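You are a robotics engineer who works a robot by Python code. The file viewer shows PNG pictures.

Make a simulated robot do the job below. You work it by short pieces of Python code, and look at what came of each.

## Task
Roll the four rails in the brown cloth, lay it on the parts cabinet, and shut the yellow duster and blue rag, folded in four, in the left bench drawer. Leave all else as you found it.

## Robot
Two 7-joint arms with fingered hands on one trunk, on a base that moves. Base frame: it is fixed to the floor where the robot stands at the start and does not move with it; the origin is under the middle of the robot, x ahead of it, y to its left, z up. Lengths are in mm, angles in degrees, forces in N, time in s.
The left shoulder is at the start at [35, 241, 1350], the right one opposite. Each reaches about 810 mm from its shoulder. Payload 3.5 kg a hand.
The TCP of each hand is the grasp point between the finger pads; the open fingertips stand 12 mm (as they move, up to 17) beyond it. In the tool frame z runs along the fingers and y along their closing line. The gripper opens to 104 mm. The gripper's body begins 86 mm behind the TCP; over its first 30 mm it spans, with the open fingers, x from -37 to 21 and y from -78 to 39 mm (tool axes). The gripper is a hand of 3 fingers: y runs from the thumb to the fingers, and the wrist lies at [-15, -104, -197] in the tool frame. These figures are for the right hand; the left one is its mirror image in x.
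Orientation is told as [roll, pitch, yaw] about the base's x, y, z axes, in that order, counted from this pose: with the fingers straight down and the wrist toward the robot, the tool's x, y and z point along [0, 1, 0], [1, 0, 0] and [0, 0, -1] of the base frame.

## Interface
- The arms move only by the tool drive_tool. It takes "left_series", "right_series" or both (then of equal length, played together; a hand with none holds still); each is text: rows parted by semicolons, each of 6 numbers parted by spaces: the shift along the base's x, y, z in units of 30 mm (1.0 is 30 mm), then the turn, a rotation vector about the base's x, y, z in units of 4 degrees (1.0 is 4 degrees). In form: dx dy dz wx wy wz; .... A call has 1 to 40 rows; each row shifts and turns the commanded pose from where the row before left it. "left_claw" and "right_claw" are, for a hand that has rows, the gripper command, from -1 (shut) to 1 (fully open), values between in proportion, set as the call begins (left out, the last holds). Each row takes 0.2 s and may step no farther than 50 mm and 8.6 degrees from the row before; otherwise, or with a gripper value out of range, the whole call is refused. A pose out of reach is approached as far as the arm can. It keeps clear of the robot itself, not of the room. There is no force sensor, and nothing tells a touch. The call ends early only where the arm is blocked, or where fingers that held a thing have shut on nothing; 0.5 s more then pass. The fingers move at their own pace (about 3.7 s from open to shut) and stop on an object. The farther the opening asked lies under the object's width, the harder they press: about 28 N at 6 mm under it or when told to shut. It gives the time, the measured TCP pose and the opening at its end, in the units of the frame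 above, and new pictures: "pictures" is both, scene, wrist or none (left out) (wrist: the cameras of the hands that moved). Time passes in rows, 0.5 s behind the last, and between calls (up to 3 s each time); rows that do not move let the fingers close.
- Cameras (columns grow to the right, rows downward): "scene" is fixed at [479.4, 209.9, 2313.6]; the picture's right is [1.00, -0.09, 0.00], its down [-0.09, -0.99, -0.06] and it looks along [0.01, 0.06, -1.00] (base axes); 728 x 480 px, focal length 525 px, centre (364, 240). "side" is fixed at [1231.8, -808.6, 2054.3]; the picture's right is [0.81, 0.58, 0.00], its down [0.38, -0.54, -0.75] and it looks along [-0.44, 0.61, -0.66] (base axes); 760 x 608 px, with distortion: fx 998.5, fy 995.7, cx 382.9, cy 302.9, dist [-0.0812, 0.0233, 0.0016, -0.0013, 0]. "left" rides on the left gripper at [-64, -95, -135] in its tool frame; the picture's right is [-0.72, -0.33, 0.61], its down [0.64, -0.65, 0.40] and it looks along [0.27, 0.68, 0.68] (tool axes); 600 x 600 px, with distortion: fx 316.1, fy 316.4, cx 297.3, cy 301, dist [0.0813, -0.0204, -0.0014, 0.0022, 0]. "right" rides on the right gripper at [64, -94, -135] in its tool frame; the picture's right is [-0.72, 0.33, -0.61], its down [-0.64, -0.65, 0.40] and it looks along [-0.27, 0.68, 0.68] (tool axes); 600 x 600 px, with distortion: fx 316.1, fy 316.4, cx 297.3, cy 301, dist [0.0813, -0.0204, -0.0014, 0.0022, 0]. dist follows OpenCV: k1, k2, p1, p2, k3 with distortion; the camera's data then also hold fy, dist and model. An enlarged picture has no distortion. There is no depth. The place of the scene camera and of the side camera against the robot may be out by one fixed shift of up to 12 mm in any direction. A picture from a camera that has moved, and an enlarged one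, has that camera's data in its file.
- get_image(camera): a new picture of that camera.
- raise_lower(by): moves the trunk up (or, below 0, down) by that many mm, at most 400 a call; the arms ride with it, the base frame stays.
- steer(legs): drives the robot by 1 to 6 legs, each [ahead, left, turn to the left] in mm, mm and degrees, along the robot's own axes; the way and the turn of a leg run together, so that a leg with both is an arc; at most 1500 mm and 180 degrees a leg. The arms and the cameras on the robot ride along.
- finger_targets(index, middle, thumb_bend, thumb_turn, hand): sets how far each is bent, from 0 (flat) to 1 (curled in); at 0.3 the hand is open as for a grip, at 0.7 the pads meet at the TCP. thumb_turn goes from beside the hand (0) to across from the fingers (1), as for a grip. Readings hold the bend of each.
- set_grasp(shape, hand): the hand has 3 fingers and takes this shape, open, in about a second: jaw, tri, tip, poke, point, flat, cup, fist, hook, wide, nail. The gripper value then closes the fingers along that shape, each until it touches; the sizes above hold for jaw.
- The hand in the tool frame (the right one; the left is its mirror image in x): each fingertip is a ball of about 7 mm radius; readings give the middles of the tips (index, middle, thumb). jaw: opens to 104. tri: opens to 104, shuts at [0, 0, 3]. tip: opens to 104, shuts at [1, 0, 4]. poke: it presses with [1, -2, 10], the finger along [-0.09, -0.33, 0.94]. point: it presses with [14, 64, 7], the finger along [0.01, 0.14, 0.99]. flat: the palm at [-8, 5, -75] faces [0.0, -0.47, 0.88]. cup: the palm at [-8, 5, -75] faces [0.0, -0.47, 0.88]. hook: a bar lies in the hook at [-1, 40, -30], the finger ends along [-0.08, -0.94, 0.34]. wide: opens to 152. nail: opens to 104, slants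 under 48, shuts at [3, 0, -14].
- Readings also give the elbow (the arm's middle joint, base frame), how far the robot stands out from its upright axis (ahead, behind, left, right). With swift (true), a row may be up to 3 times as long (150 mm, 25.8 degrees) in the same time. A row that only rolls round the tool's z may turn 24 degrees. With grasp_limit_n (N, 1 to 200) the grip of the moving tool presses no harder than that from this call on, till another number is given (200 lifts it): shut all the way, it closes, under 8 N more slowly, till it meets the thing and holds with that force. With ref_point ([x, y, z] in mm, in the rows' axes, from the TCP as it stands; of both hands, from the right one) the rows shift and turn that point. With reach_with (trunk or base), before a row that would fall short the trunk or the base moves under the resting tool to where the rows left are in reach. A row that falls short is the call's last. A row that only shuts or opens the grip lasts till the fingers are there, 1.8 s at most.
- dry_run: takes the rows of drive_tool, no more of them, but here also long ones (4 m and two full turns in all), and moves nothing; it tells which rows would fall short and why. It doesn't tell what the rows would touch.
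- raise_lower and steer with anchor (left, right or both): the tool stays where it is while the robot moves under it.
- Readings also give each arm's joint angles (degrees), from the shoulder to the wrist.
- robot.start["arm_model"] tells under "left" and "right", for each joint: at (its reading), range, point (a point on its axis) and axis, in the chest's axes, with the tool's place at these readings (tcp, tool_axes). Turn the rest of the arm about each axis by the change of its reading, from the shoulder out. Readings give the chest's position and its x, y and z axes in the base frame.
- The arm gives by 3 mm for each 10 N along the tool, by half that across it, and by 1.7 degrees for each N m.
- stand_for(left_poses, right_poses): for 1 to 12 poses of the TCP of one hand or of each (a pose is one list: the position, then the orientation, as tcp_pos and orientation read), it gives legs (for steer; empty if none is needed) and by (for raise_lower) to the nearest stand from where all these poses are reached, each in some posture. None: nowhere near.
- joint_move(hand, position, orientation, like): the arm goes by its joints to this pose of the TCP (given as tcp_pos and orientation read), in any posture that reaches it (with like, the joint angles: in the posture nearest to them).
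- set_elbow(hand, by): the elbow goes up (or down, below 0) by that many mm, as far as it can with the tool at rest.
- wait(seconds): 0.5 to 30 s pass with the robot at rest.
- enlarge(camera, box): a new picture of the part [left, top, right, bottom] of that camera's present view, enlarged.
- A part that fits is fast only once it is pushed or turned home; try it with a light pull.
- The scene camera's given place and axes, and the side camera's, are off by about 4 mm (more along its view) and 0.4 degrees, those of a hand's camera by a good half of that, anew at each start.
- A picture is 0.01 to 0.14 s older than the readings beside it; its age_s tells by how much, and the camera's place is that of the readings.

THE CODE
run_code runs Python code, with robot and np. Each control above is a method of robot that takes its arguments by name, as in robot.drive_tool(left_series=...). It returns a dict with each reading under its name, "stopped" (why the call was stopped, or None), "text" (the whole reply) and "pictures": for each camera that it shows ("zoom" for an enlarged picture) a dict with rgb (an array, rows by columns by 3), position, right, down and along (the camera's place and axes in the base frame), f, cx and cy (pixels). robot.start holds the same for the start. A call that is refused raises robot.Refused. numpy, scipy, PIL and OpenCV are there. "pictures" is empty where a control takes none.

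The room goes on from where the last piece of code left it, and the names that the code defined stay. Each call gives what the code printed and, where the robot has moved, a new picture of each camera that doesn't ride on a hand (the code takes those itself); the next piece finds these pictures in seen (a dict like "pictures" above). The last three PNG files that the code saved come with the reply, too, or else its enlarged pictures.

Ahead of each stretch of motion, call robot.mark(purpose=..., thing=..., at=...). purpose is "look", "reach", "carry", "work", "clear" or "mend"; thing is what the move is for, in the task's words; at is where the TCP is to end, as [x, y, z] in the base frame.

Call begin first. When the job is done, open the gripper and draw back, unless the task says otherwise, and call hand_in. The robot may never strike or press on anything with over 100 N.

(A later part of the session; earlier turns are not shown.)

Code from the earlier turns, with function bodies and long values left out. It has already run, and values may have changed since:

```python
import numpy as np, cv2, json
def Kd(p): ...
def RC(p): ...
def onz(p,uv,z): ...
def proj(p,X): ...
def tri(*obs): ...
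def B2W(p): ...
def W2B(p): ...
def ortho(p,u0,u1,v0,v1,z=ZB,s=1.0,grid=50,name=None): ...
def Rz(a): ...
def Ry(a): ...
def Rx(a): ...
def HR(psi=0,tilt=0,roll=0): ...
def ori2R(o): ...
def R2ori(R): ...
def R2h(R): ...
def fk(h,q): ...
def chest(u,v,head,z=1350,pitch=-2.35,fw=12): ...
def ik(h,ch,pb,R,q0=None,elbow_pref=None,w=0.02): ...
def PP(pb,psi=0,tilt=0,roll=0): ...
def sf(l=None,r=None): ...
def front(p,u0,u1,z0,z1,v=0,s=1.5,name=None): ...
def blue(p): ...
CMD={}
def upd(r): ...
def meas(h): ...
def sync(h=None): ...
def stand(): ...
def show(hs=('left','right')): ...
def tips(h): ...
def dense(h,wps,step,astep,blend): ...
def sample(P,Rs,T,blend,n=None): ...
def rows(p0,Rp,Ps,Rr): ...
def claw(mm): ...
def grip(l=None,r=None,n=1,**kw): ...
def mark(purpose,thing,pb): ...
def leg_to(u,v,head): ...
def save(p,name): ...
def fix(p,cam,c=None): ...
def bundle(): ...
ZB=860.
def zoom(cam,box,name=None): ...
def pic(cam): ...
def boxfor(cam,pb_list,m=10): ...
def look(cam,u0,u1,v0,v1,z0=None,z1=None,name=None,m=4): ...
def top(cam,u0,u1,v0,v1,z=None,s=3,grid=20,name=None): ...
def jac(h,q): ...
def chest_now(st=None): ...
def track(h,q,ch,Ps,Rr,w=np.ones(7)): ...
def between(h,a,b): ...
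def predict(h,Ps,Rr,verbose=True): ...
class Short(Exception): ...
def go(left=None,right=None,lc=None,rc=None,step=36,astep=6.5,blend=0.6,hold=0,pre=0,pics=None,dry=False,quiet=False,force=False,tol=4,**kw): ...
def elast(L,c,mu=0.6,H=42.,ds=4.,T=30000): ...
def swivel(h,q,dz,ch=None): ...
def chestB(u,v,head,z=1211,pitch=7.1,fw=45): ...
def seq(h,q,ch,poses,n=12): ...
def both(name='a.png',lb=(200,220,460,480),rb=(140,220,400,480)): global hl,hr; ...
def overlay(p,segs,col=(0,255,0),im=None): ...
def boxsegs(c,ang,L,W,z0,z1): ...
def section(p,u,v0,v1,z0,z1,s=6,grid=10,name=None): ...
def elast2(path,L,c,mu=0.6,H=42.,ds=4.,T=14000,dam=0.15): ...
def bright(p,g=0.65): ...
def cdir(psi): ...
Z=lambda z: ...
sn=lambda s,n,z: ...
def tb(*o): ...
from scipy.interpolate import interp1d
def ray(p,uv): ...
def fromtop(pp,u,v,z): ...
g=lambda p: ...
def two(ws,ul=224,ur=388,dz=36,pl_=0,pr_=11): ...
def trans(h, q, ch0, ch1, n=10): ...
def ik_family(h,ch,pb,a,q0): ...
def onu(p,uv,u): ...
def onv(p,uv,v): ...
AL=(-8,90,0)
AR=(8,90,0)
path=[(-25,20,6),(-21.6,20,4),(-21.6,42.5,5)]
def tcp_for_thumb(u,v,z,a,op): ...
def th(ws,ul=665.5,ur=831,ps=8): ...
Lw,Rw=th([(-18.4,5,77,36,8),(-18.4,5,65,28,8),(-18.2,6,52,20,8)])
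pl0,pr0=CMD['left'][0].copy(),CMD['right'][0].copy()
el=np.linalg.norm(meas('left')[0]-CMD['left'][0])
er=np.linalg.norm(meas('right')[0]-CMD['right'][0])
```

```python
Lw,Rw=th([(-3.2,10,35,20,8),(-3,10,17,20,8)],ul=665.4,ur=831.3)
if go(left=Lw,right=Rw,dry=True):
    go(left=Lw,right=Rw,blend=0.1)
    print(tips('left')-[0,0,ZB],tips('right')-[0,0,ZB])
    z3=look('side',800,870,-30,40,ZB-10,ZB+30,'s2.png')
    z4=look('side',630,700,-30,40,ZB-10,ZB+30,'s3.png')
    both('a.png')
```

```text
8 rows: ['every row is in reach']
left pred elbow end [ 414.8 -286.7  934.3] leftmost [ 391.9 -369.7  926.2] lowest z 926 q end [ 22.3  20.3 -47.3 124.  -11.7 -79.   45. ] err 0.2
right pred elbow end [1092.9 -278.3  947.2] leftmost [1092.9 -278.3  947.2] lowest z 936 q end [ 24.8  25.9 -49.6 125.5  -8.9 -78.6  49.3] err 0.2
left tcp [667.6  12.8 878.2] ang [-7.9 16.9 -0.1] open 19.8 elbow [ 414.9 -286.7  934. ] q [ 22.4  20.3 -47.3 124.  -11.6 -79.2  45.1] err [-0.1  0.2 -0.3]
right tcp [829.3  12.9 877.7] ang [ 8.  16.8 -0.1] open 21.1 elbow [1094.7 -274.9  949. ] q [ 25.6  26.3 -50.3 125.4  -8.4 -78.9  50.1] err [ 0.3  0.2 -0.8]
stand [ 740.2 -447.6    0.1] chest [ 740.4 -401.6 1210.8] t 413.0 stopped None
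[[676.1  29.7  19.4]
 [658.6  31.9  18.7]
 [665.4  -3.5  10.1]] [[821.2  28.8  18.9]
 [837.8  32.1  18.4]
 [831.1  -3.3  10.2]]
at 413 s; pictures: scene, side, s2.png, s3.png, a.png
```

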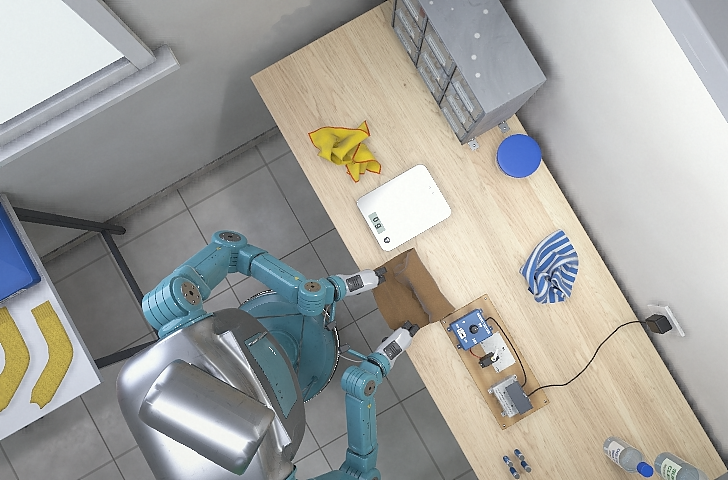

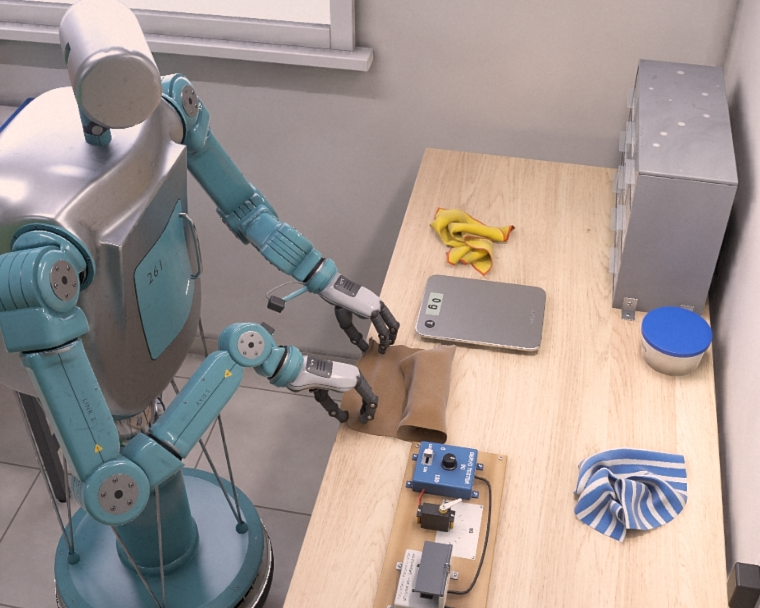

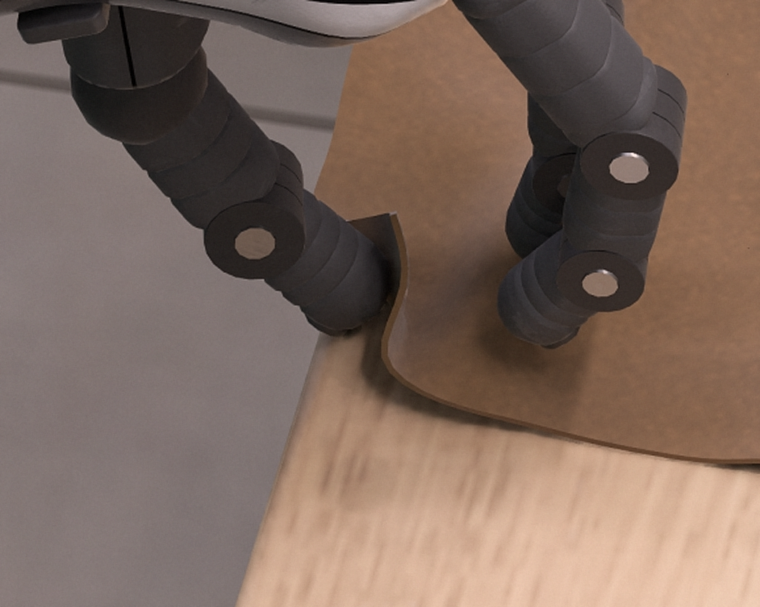

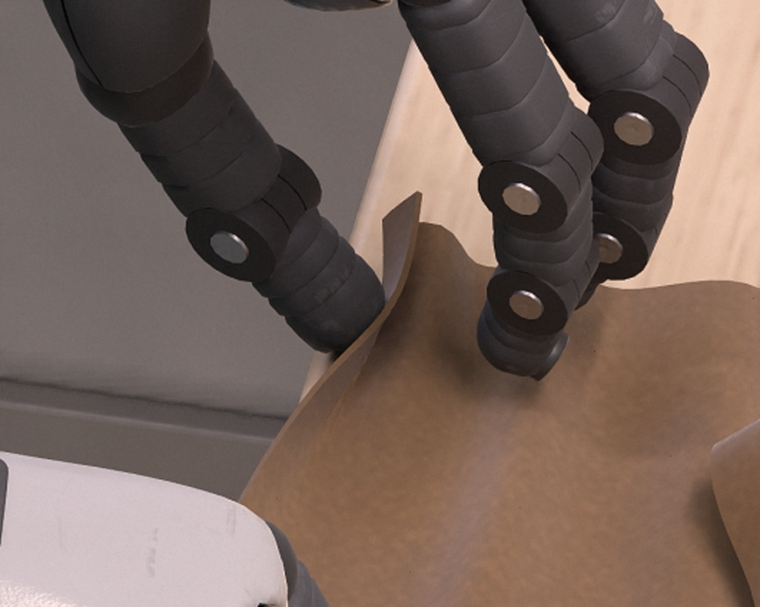

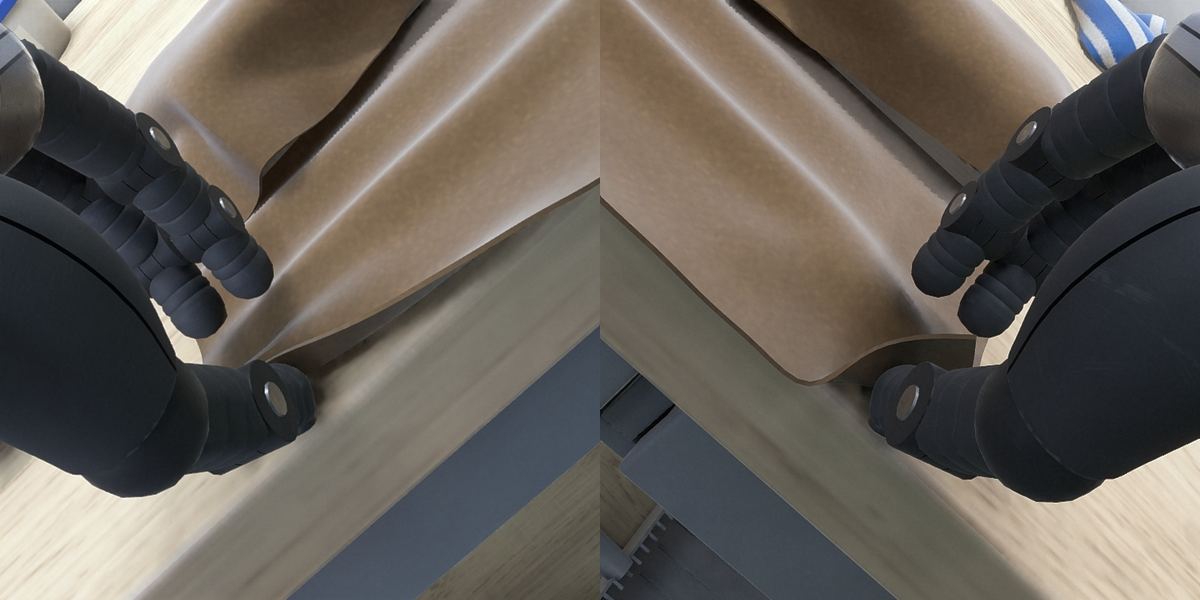

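```python
pl0,pr0=CMD['left'][0].copy(),CMD['right'][0].copy()
go(left=[(pl0+[-0.8,-5,-2.6],None,1.6)],right=[(pr0+[0.8,-6.5,-2.6],None,2.0)],lc=-1,rc=-1,hold=3,grasp_limit_n=200,blend=0.1)
print(tips('left')-[0,0,ZB],tips('right')-[0,0,ZB])
z3=look('side',800,870,-30,40,ZB-10,ZB+30,'s2.png')
z4=look('side',630,700,-30,40,ZB-10,ZB+30,'s3.png')
both('a.png')
```

```text
left tcp [667.2   7.9 875.9] ang [-7.7 17.1 -0.2] open 0.0 elbow [ 413.7 -291.7  932. ] q [ 21.4  20.6 -47.6 124.7 -12.5 -78.9  45.5] err [ 0.3  0.2 -0. ]
right tcp [830.2   6.5 875.4] ang [ 7.9 16.9 -0.1] open 0.0 elbow [1097.6 -280.6  947. ] q [ 24.5  26.8 -50.6 126.3  -9.5 -78.8  50.5] err [ 0.4  0.3 -0.5]
stand [ 740.2 -447.6    0.1] chest [ 740.5 -401.7 1210.8] t 414.9 stopped None
[[672.9   5.1  13.8]
 [657.5  12.6  12.9]
 [665.1   1.7  11.1]] [[824.    8.3  12.2]
 [840.    8.7  12. ]
 [831.3   1.7  11.2]]
at 416 s; pictures: scene, side, s2.png, s3.png, a.png
```

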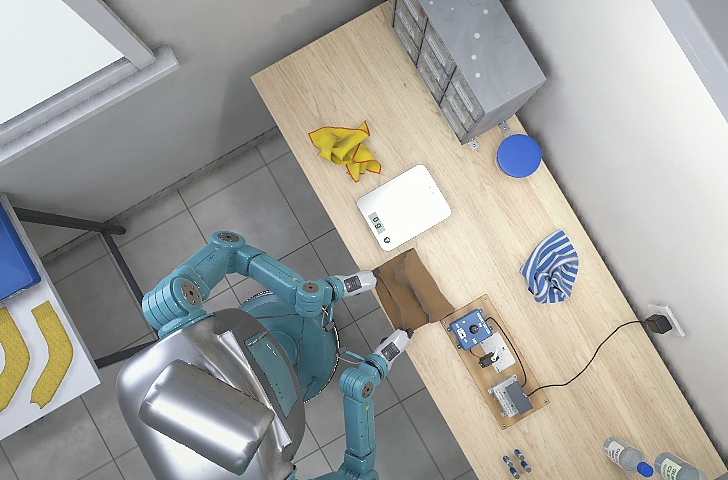

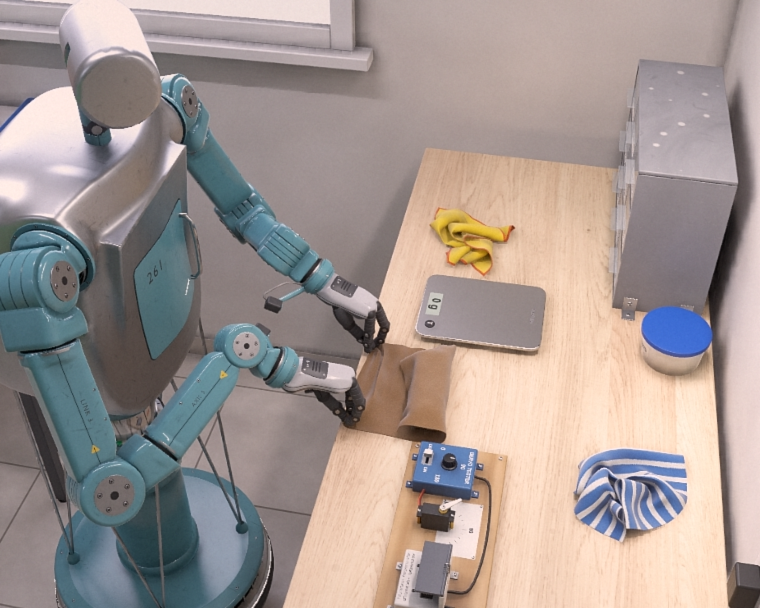

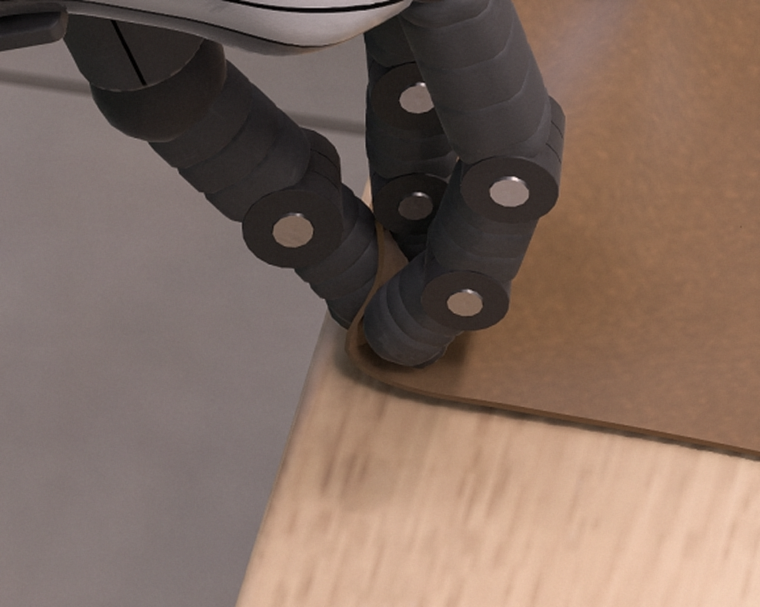

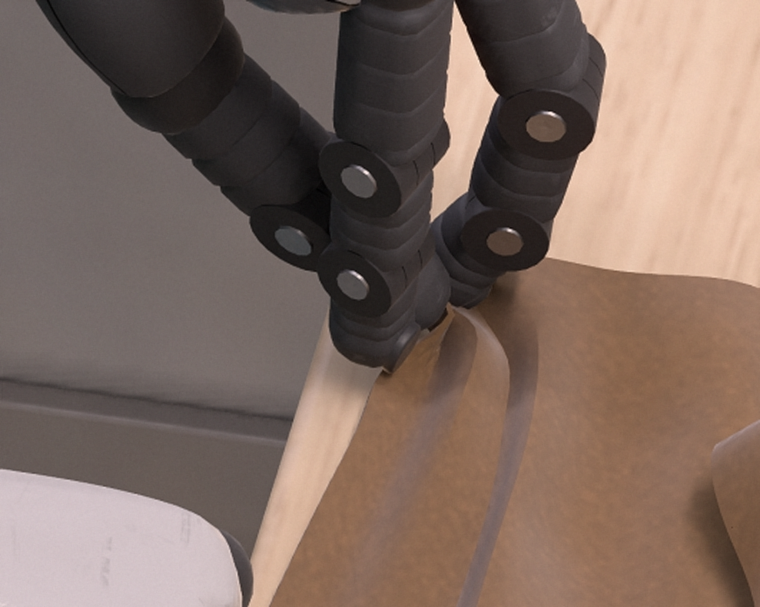

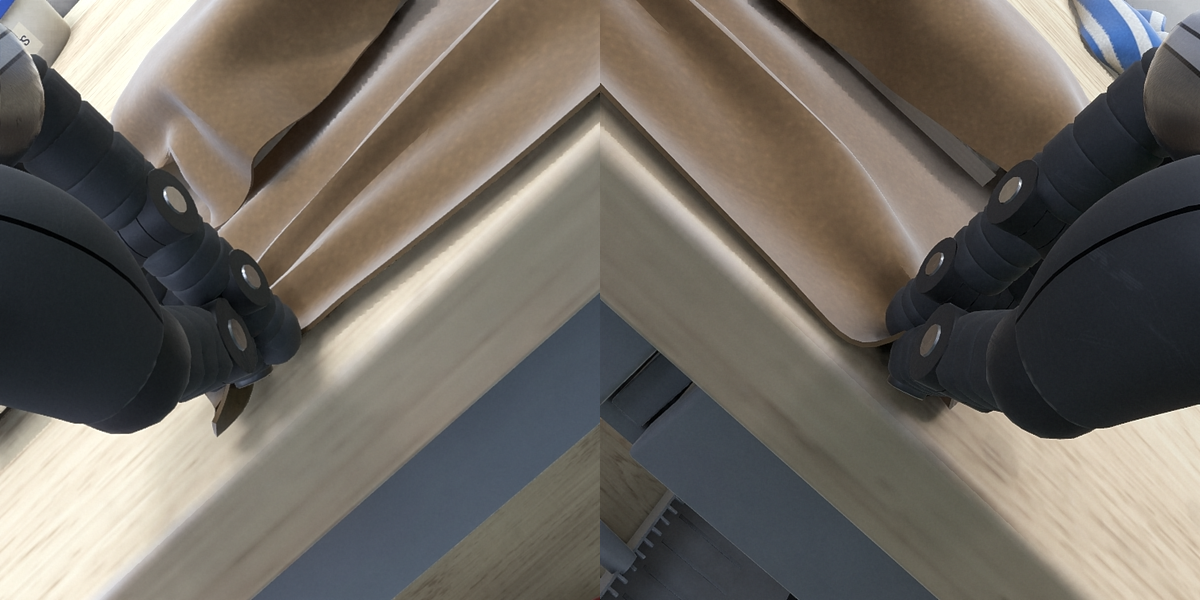

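```python
mark('work','brown cloth',(670,150,ZB+62))
go(left=[((668,14,ZB+36),(-8,15,0),7),((670,28,ZB+62),(-8,12,0),10)],right=[((831,13,ZB+36),(8,15,0),7),((833,30,ZB+62),(8,12,0),10)])
print(tips('left')-[0,0,ZB],tips('right')-[0,0,ZB])
zs=look('side',630,880,-20,160,ZB-10,ZB+80,'s.png')
both('a.png',lb=(150,150,600,600),rb=(0,150,450,600))
```

```text
left tcp [670.3  28.5 921.6] ang [-8.2 12.1  0.3] open 0.0 elbow [ 437.7 -243.2  946. ] q [ 30.9  15.7 -43.3 124.   -2.2 -91.1  39.3] err [ 0.3  0.5 -0.4]
right tcp [833.2  30.7 921.3] ang [ 8.2 12.3  0.1] open 0.0 elbow [1082.4 -236.4  962. ] q [ 33.5  23.5 -45.1 125.8   3.3 -88.9  44.5] err [ 0.2  0.7 -0.7]
stand [ 740.2 -447.6    0.1] chest [ 740.5 -401.4 1210.8] t 417.7 stopped None
[[676.4  24.   58.2]
 [659.9  33.7  56.6]
 [667.9  29.4  59.9]] [[825.6  32.5  57.5]
 [843.   32.7  57.8]
 [834.4  25.6  57.5]]
at 418 s; pictures: scene, side, s.png, a.png
```

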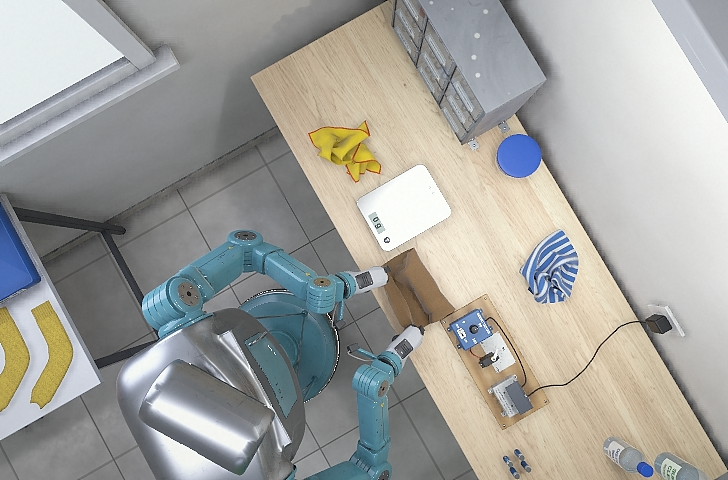

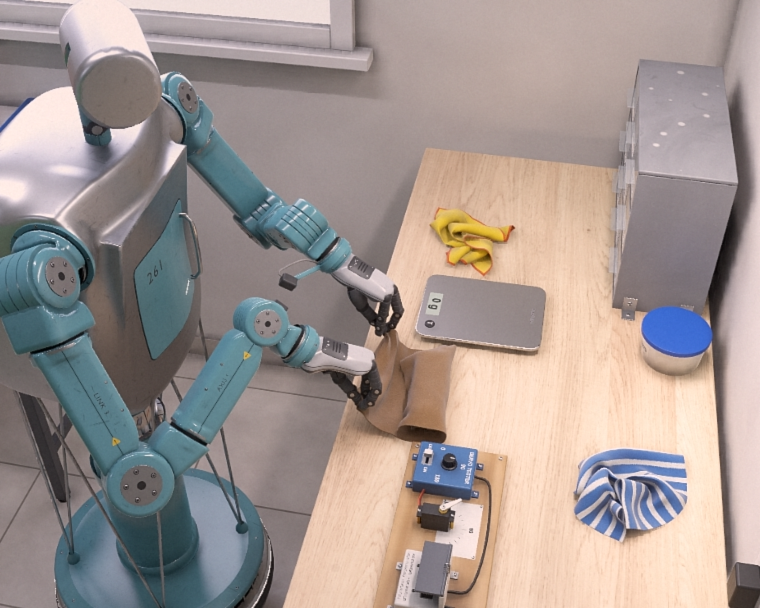

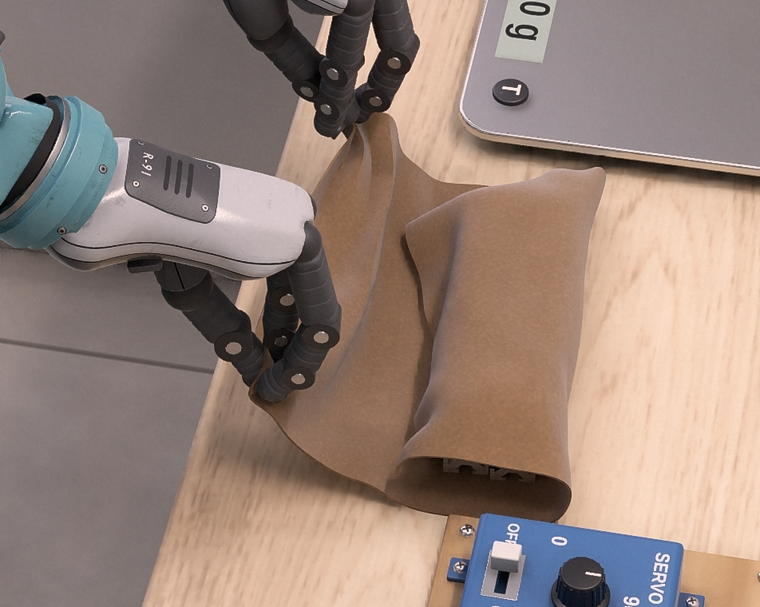

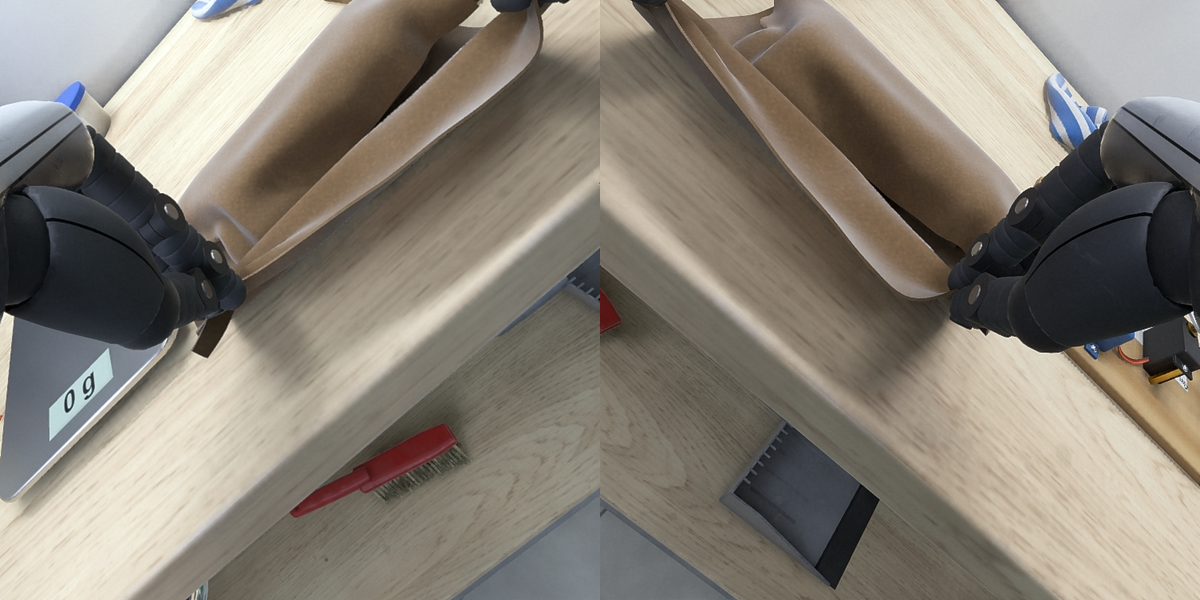

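```python
Lw=[((665,52,ZB+82),(-10,6,0),12),((660,88,ZB+94),(-11,-4,0),12),((656,118,ZB+84),(-12,-14,0),10)]
Rw=[((831,58,ZB+92),(10,6,0),13),((825,102,ZB+108),(12,-4,0),14),((820,140,ZB+96),(15,-14,0),13)]
if go(left=Lw,right=Rw,dry=True):
    go(left=Lw,right=Rw)
    zs=look('side',630,880,40,200,ZB-10,ZB+110,'s.png')
    both('a.png',lb=(150,150,600,600),rb=(0,150,450,600))
```

```text
12 rows: ['every row is in reach']
left pred elbow end [ 486.9 -134.9 1032.8] leftmost [ 437.9 -240.1  947.7] lowest z 948 q end [  57.1    5.4  -33.2   83.6   23.4 -101.2   22.9] err 0.1
right pred elbow end [1000.2 -116.1 1063.4] leftmost [1000.2 -116.1 1063.4] lowest z 964 q end [ 64.2   7.1 -38.8  75.9  31.  -96.4  22.4] err 0.1
left tcp [656.3 118.7 943.2] ang [-11.9 -14.2  -0.2] open 0.0 elbow [ 456.6 -123.4 1056. ] q [ 62.5  12.  -44.2  83.   34.4 -96.5  30.9] err [ 0.3  0.7 -0.8]
right tcp [820.6 140.1 955.1] ang [ 15. -14.   0.] open 0.0 elbow [1016.  -111.1 1077. ] q [ 67.2  10.5 -45.5  75.6  37.4 -93.4  26.2] err [ 0.6  0.1 -0.9]
stand [ 740.2 -447.6    0.1] chest [ 740.6 -401.7 1211.4] t 420.7 stopped None
at 421 s; pictures: scene, side, s.png, a.png
```

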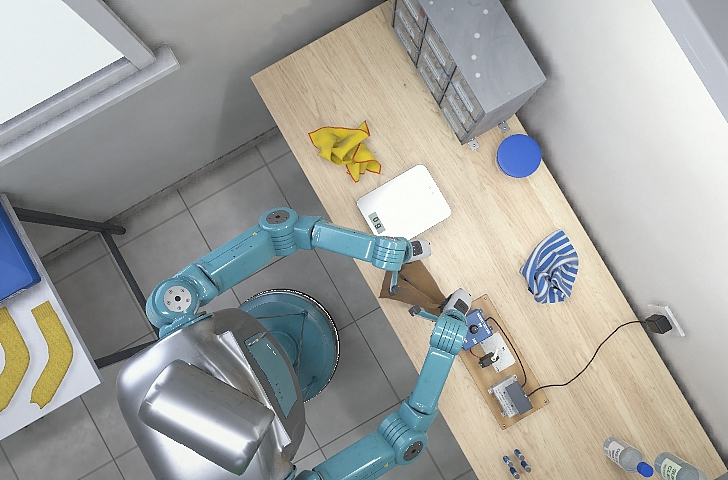

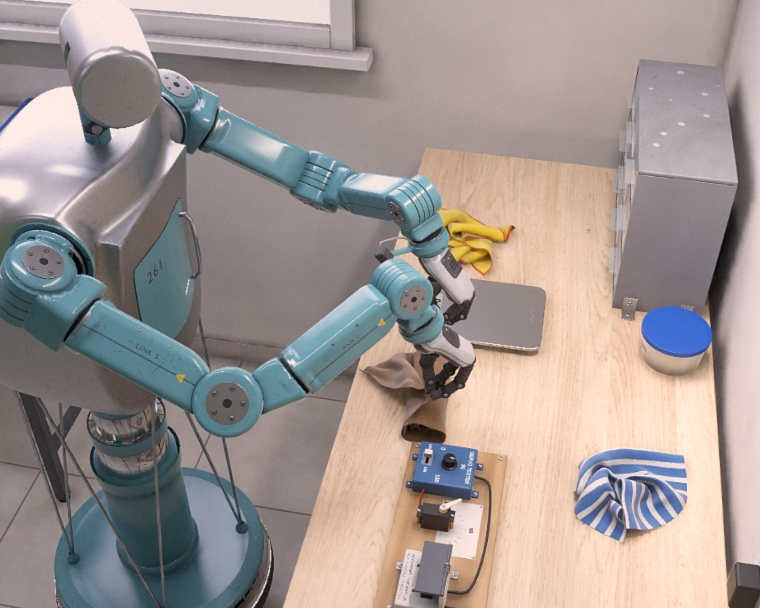

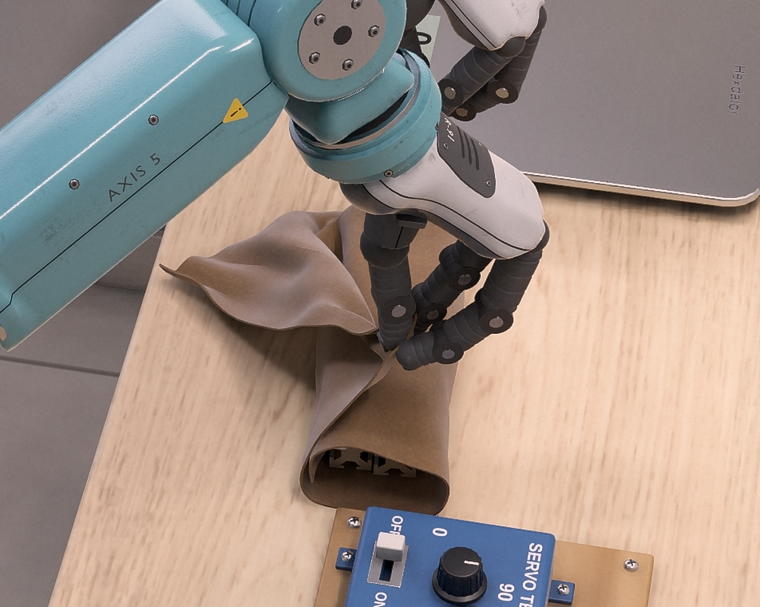

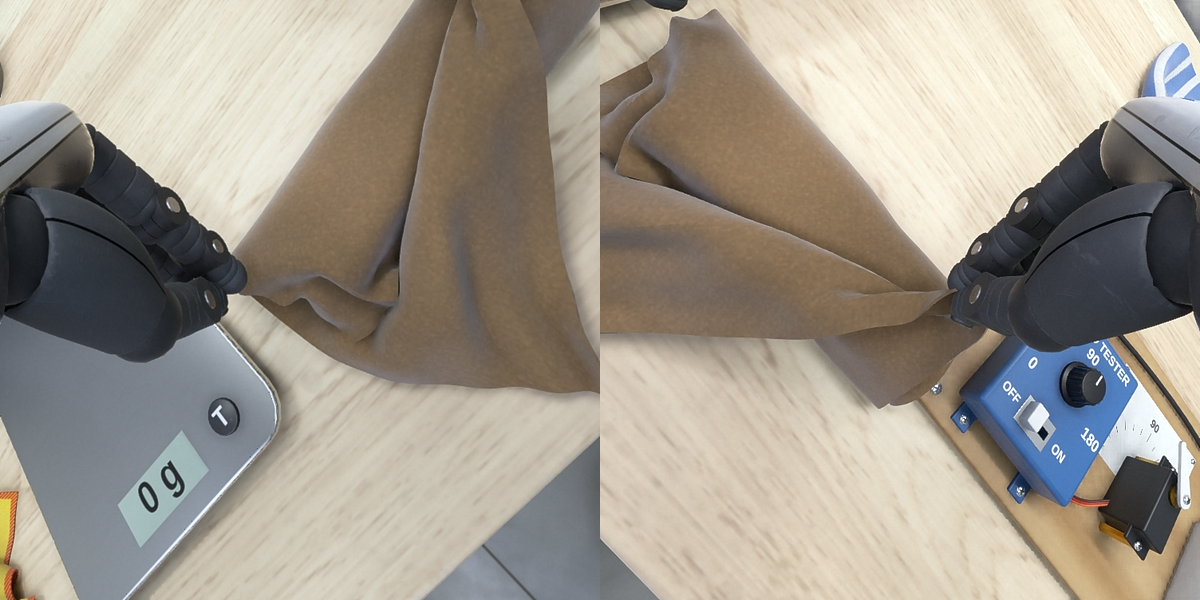

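```python
img,pp=top('scene',620,880,-40,190,ZB,3.5,10,'t1.png')
zs=look('side',640,830,-20,140,ZB-5,ZB+70,'s.png')
pl=pic('left'); pr=pic('right'); save(np.hstack([g(pl),g(pr)]),'lr.png')
```

```text
at 421 s; pictures: t1.png, s.png, lr.png
```

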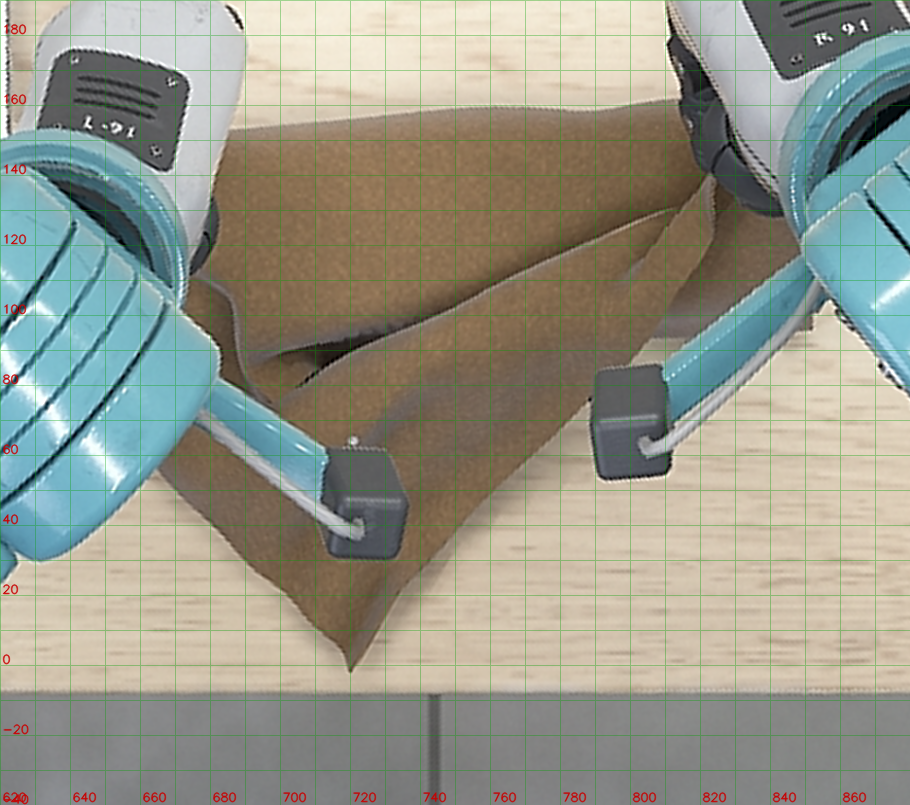

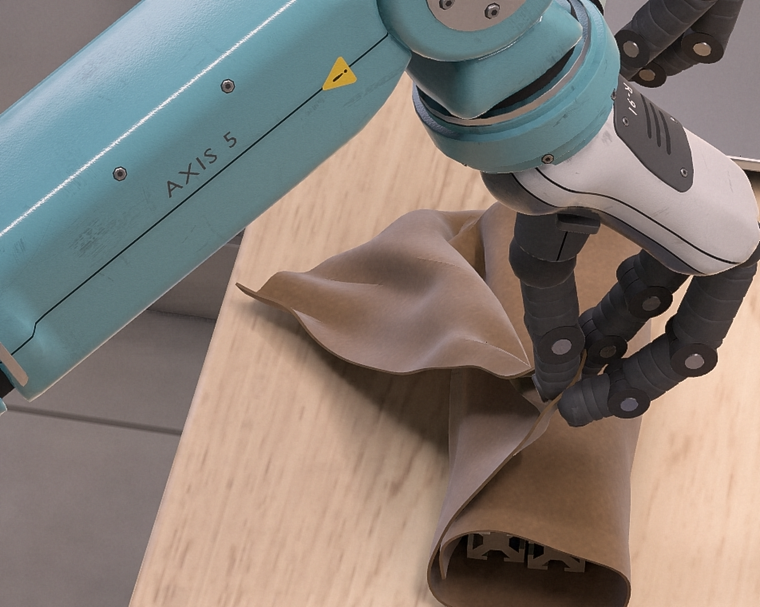

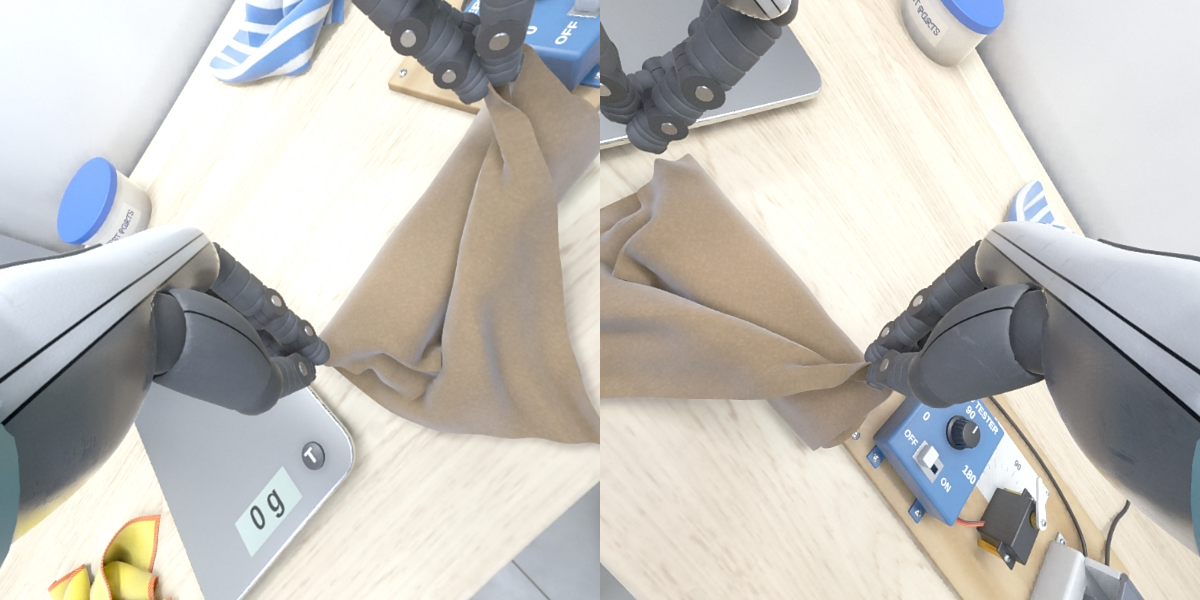

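```python
def match(pa,uvs,poly_top,pp,zref=ZB):
    sc=W2B(np.array(pp['position'])); poly=np.array(poly_top,float)
    pd=interp1d(np.arange(len(poly)),poly,axis=0)(np.linspace(0,len(poly)-1,600)); out=[]
    for uv in uvs:
        best=None
        for z in np.arange(-10,130,0.5):
            P=W2B(onz(pa,uv,ZB+z)); Q=sc+(P-sc)*(zref-sc[2])/(P[2]-sc[2]); d=np.min(np.linalg.norm(pd-Q[:2],axis=1))
            if best is None or d<best[0]: best=(d,P-[0,0,ZB])
        out.append(best); print(uv,best[1].round(1),'miss %.1f'%best[0])
    return out
print('corner',tb((zs,(236,283)),(pp,fromtop(pp,720.3,-2,ZB))))
edge=[(720.3,-2),(726,8),(734,21),(745,33),(760,49),(775,63),(790,78),(805,93),(817,112),(823,125)]
_=match(zs,[(265,300),(295,312),(318,340),(345,359),(400,373),(440,366),(480,367)],edge,pp)
left_edge=[(720.3,-2),(712,8),(700,22),(688,33),(675,46),(665,57)]
_=match(zs,[(257,290),(280,271),(310,272),(350,250),(378,238),(405,213)],left_edge,pp)
```

```text
corner [719.8  -1.9  10.8]
(265, 300) [727.   10.8  11.5] miss 0.1
(295, 312) [735.7  24.   16.5] miss 0.1
(318, 340) [745.7  34.7  14. ] miss 0.1
(345, 359) [757.   47.1  18. ] miss 0.1
(400, 373) [781.7  72.   41. ] miss 0.1
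(440, 366) [797.4  89.   64. ] miss 0.1
(480, 367) [806.5 104.5  76. ] miss 0.1
(257, 290) [714.2   4.9   3. ] miss 0.2
(280, 271) [707.6  12.3   8. ] miss 0.2
(310, 272) [699.5  22.1   1.5] miss 0.2
(350, 250) [686.   34.8   2.5] miss 0.1
(378, 238) [677.1  43.8   2. ] miss 0.0
(405, 213) [668.8  52.6   9. ] miss 0.2
at 421 s; pictures: none, as the robot has not moved
```

```python
a40=(8,38,0)
P1=tcp_for_thumb(748,12,10.2,a40,30)
Lw=[((672,75,ZB+85),(-8,0,0),24),((725,30,ZB+62),(2,22,0),24),(P1+[0,-2,10],a40,14),(P1,a40,5)]
mark('mend','brown cloth',P1)
if go(left=Lw,dry=True):
    go(left=Lw,lc=claw(30))
    print(tips('left')-[0,0,ZB])
    zs=look('side',690,790,-20,80,ZB-5,ZB+50,'s.png')
    save(bright(zoom('left',[180,200,480,500])),'l.png')
```

```text
13 rows: ['every row is in reach']
left pred elbow end [ 484.4 -222.4  951.9] leftmost [ 434.2 -166.9 1005.9] lowest z 952 q end [ 37.8   8.3 -78.9 103.8 -43.2 -94.2  80.3] err 0.1
left tcp [745.8  28.  886.6] ang [ 7.8 37.9  0.2] open 29.8 elbow [ 484.8 -223.9  950. ] q [ 37.4   8.2 -78.4 103.9 -43.5 -93.8  79.8] err [ 0.1  0.2 -0.6]
stand [ 740.2 -447.6    0.1] chest [ 740.5 -401.4 1210.8] t 423.9 stopped None
[[748.8  48.2  37. ]
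 [732.1  45.4  37.1]
 [747.7  12.3  10.3]]
at 424 s; pictures: scene, side, s.png, l.png
```

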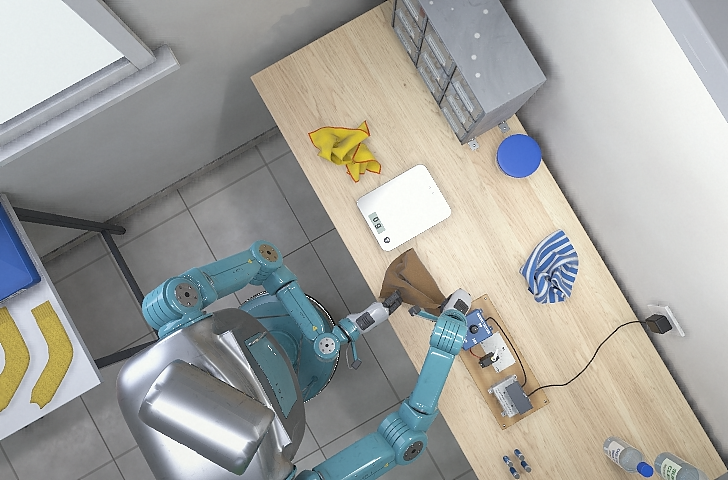

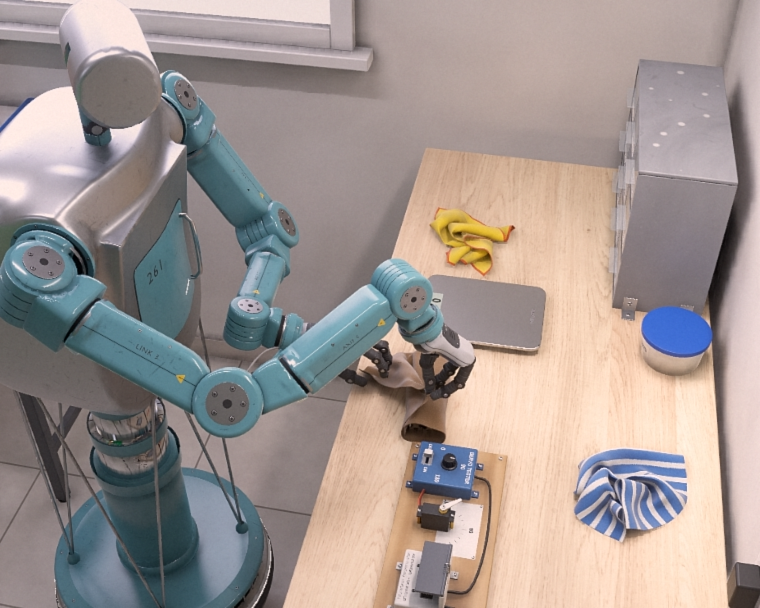

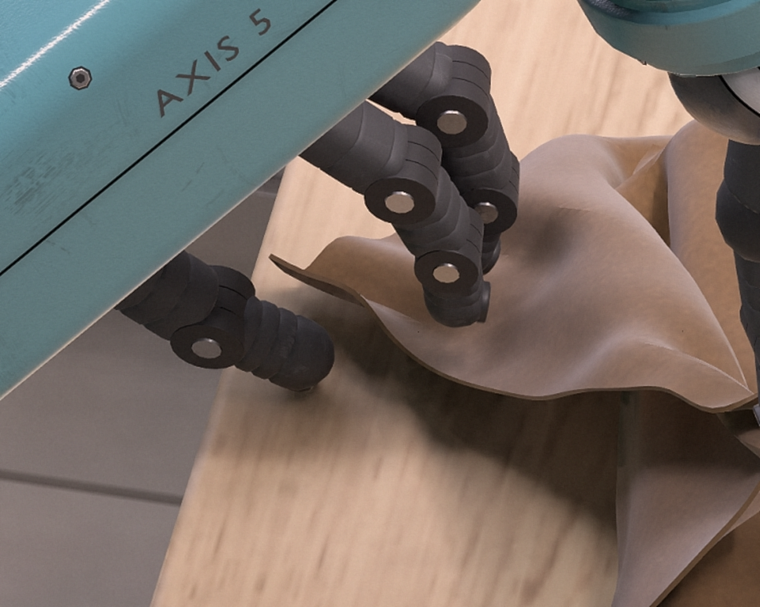

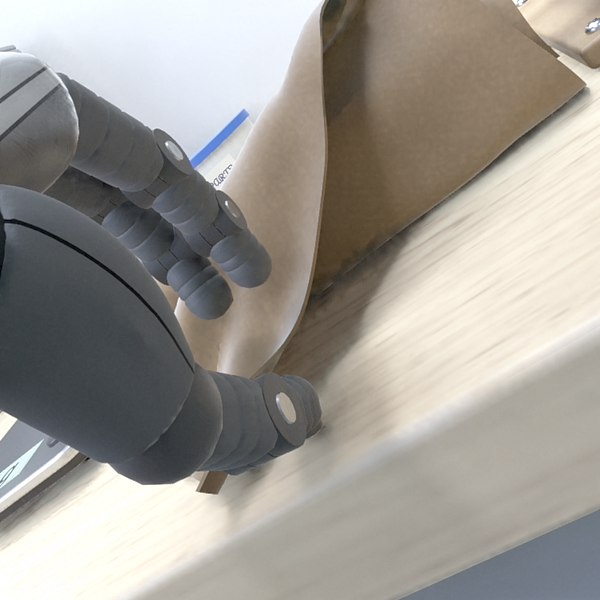

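```python
P2=tcp_for_thumb(730,37,10.0,a40,30)
go(left=[(P2,a40,6)],blend=0.1)
print(tips('left')-[0,0,ZB])
zs=look('side',690,790,-10,90,ZB-5,ZB+50,'s.png')
save(bright(zoom('left',[180,200,480,500])),'l.png')
img,pp=top('scene',670,800,-20,120,ZB,5,10,'t1.png')
```

```text
left tcp [727.8  52.6 886.4] ang [ 7.8 37.9  0.2] open 29.8 elbow [ 468.7 -213.3  958. ] q [ 39.7  11.2 -76.8 103.2 -40.2 -90.6  80.8] err [ 0.1 -0.2 -0.6]
stand [ 740.2 -447.6    0.1] chest [ 740.4 -401.5 1211.3] t 425.4 stopped None
[[730.8  72.9  36.8]
 [714.1  70.   36.9]
 [729.7  36.9  10.1]]
at 425 s; pictures: scene, side, s.png, l.png, t1.png
```

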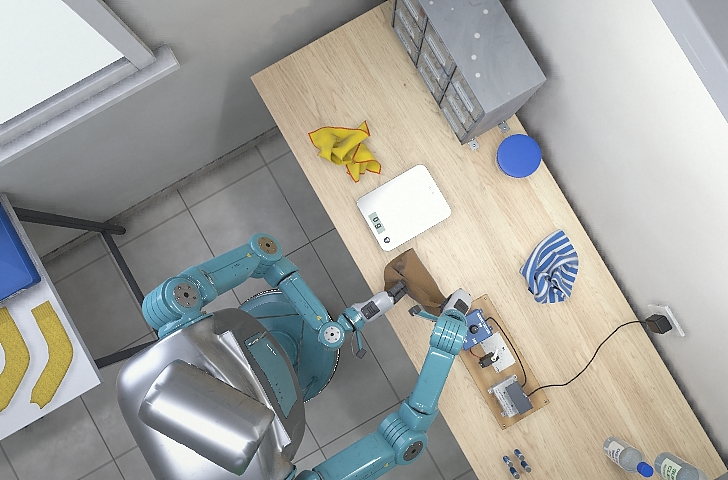

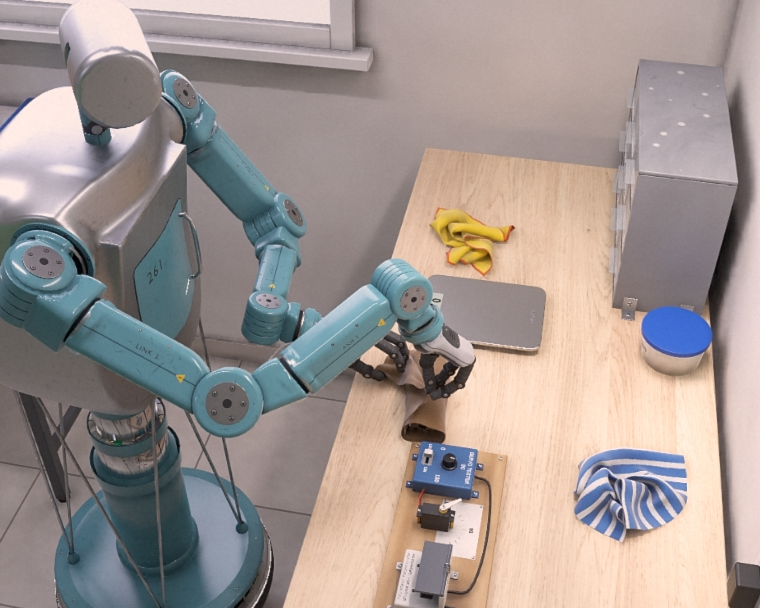

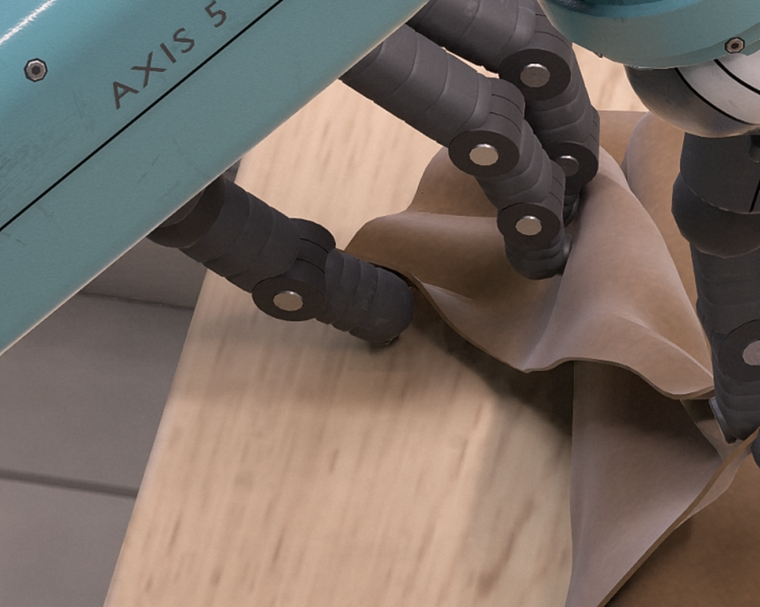

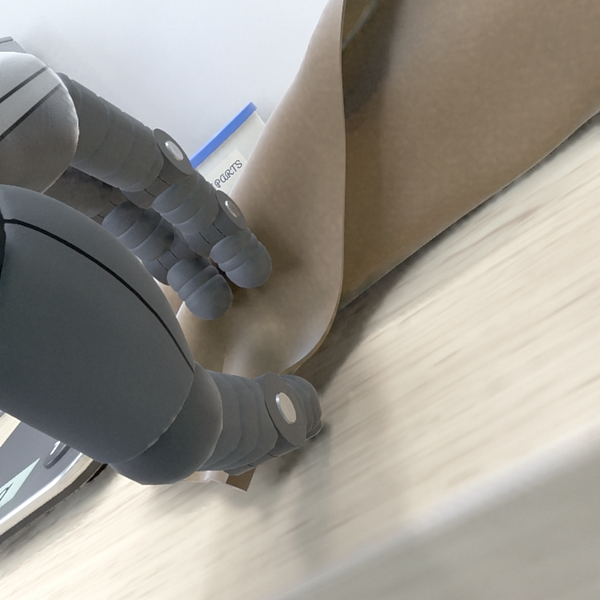

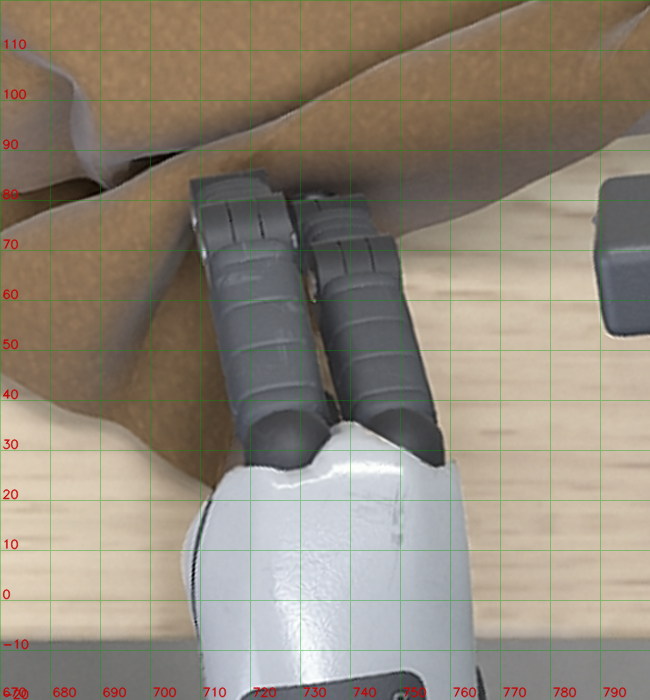

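```python
a20=(8,20,0); a0=(8,1,0)
go(left=[(tcp_for_thumb(729,34,10.5,a20,18),a20,3.5)],lc=claw(18),blend=0.1,quiet=True)
P3=tcp_for_thumb(728,33,10,a0,18); P3[2]=ZB+13.6
go(left=[(P3,a0,4)],blend=0.1)
print(tips('left')-[0,0,ZB])
zs=look('side',690,790,-10,90,ZB-5,ZB+50,'s.png')
save(bright(zoom('left',[180,200,480,500])),'l.png')
```

```text
STOPPED stopped in row 4 (left hand): the held thing left the tool; the commanded pose is now the measured one []
left tcp [727.4  48.9 879. ] ang [ 7.9 19.9  0.2] open 14.7 elbow [ 478.7 -205.8  963. ] q [ 40.5   9.1 -66.5 105.5 -20.3 -93.9  70.4] err [0. 0. 0.]
right tcp [820.5 140.3 954.9] ang [ 15. -14.   0.] open 0.0 elbow [1016.  -111.1 1076. ] q [ 67.1  10.5 -45.5  75.7  37.3 -93.4  26.3] err [ 0.5  0.3 -1.1]
stand [ 740.2 -447.6    0.1] chest [ 740.5 -401.6 1211.3] t 426.8 stopped stopped in row 4 (left hand): the held thing left the tool; the commanded pose is now the measured one
Traceback (most recent call last):
  File "code155", line 2, in <module>
    go(left=[(tcp_for_thumb(729,34,10.5,a20,18),a20,3.5)],lc=claw(18),blend=0.1,quiet=True)
    ~~^^^^^^^^^^^^^^^^^^^^^^^^^^^^^^^^^^^^^^^^^^^^^^^^^^^^^^^^^^^^^^^^^^^^^^^^^^^^^^^^^^^^^
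  File "code32", line 35, in go
    show(); raise Short('stopped')
            ^^^^^^^^^^^^^^^^^^^^^^
Short: stopped
at 427 s; pictures: scene, side
```

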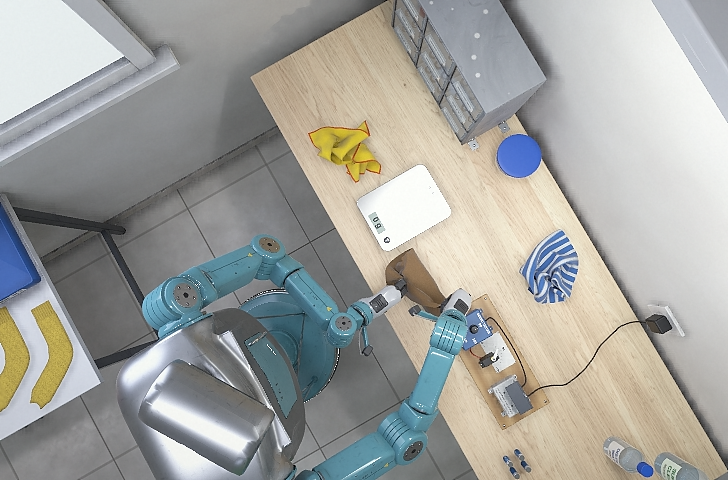

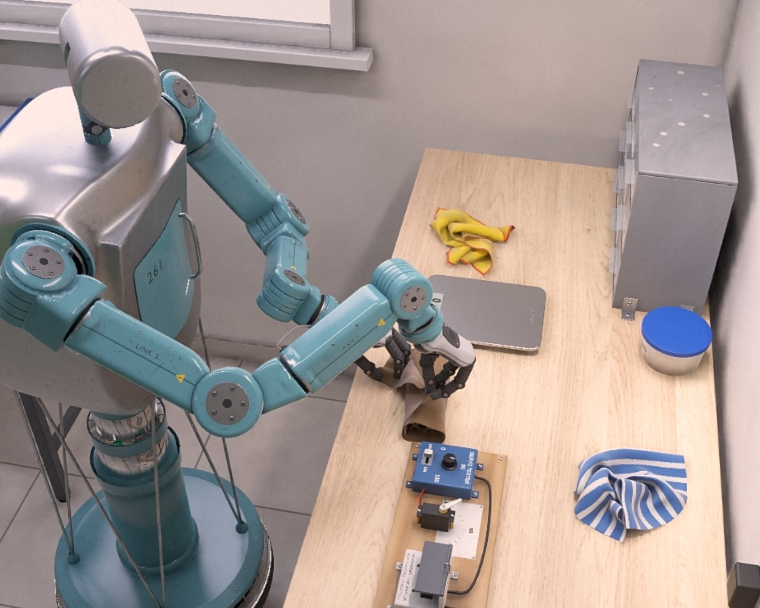

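```python
print(tips('left')-[0,0,ZB], CMD['left'][0])
zs=look('side',690,790,-10,90,ZB-5,ZB+50,'s.png')
save(bright(zoom('left',[180,200,480,500])),'l.png')
zr=look('right',690,770,10,100,ZB,ZB+40); save(bright(zr),'r.png')
```

```text
[[730.7  66.2  20.9]
 [714.2  63.5  20.8]
 [727.5  35.1  10.6]] [727.4  48.9 879. ]
at 427 s; pictures: s.png, l.png, r.png
```

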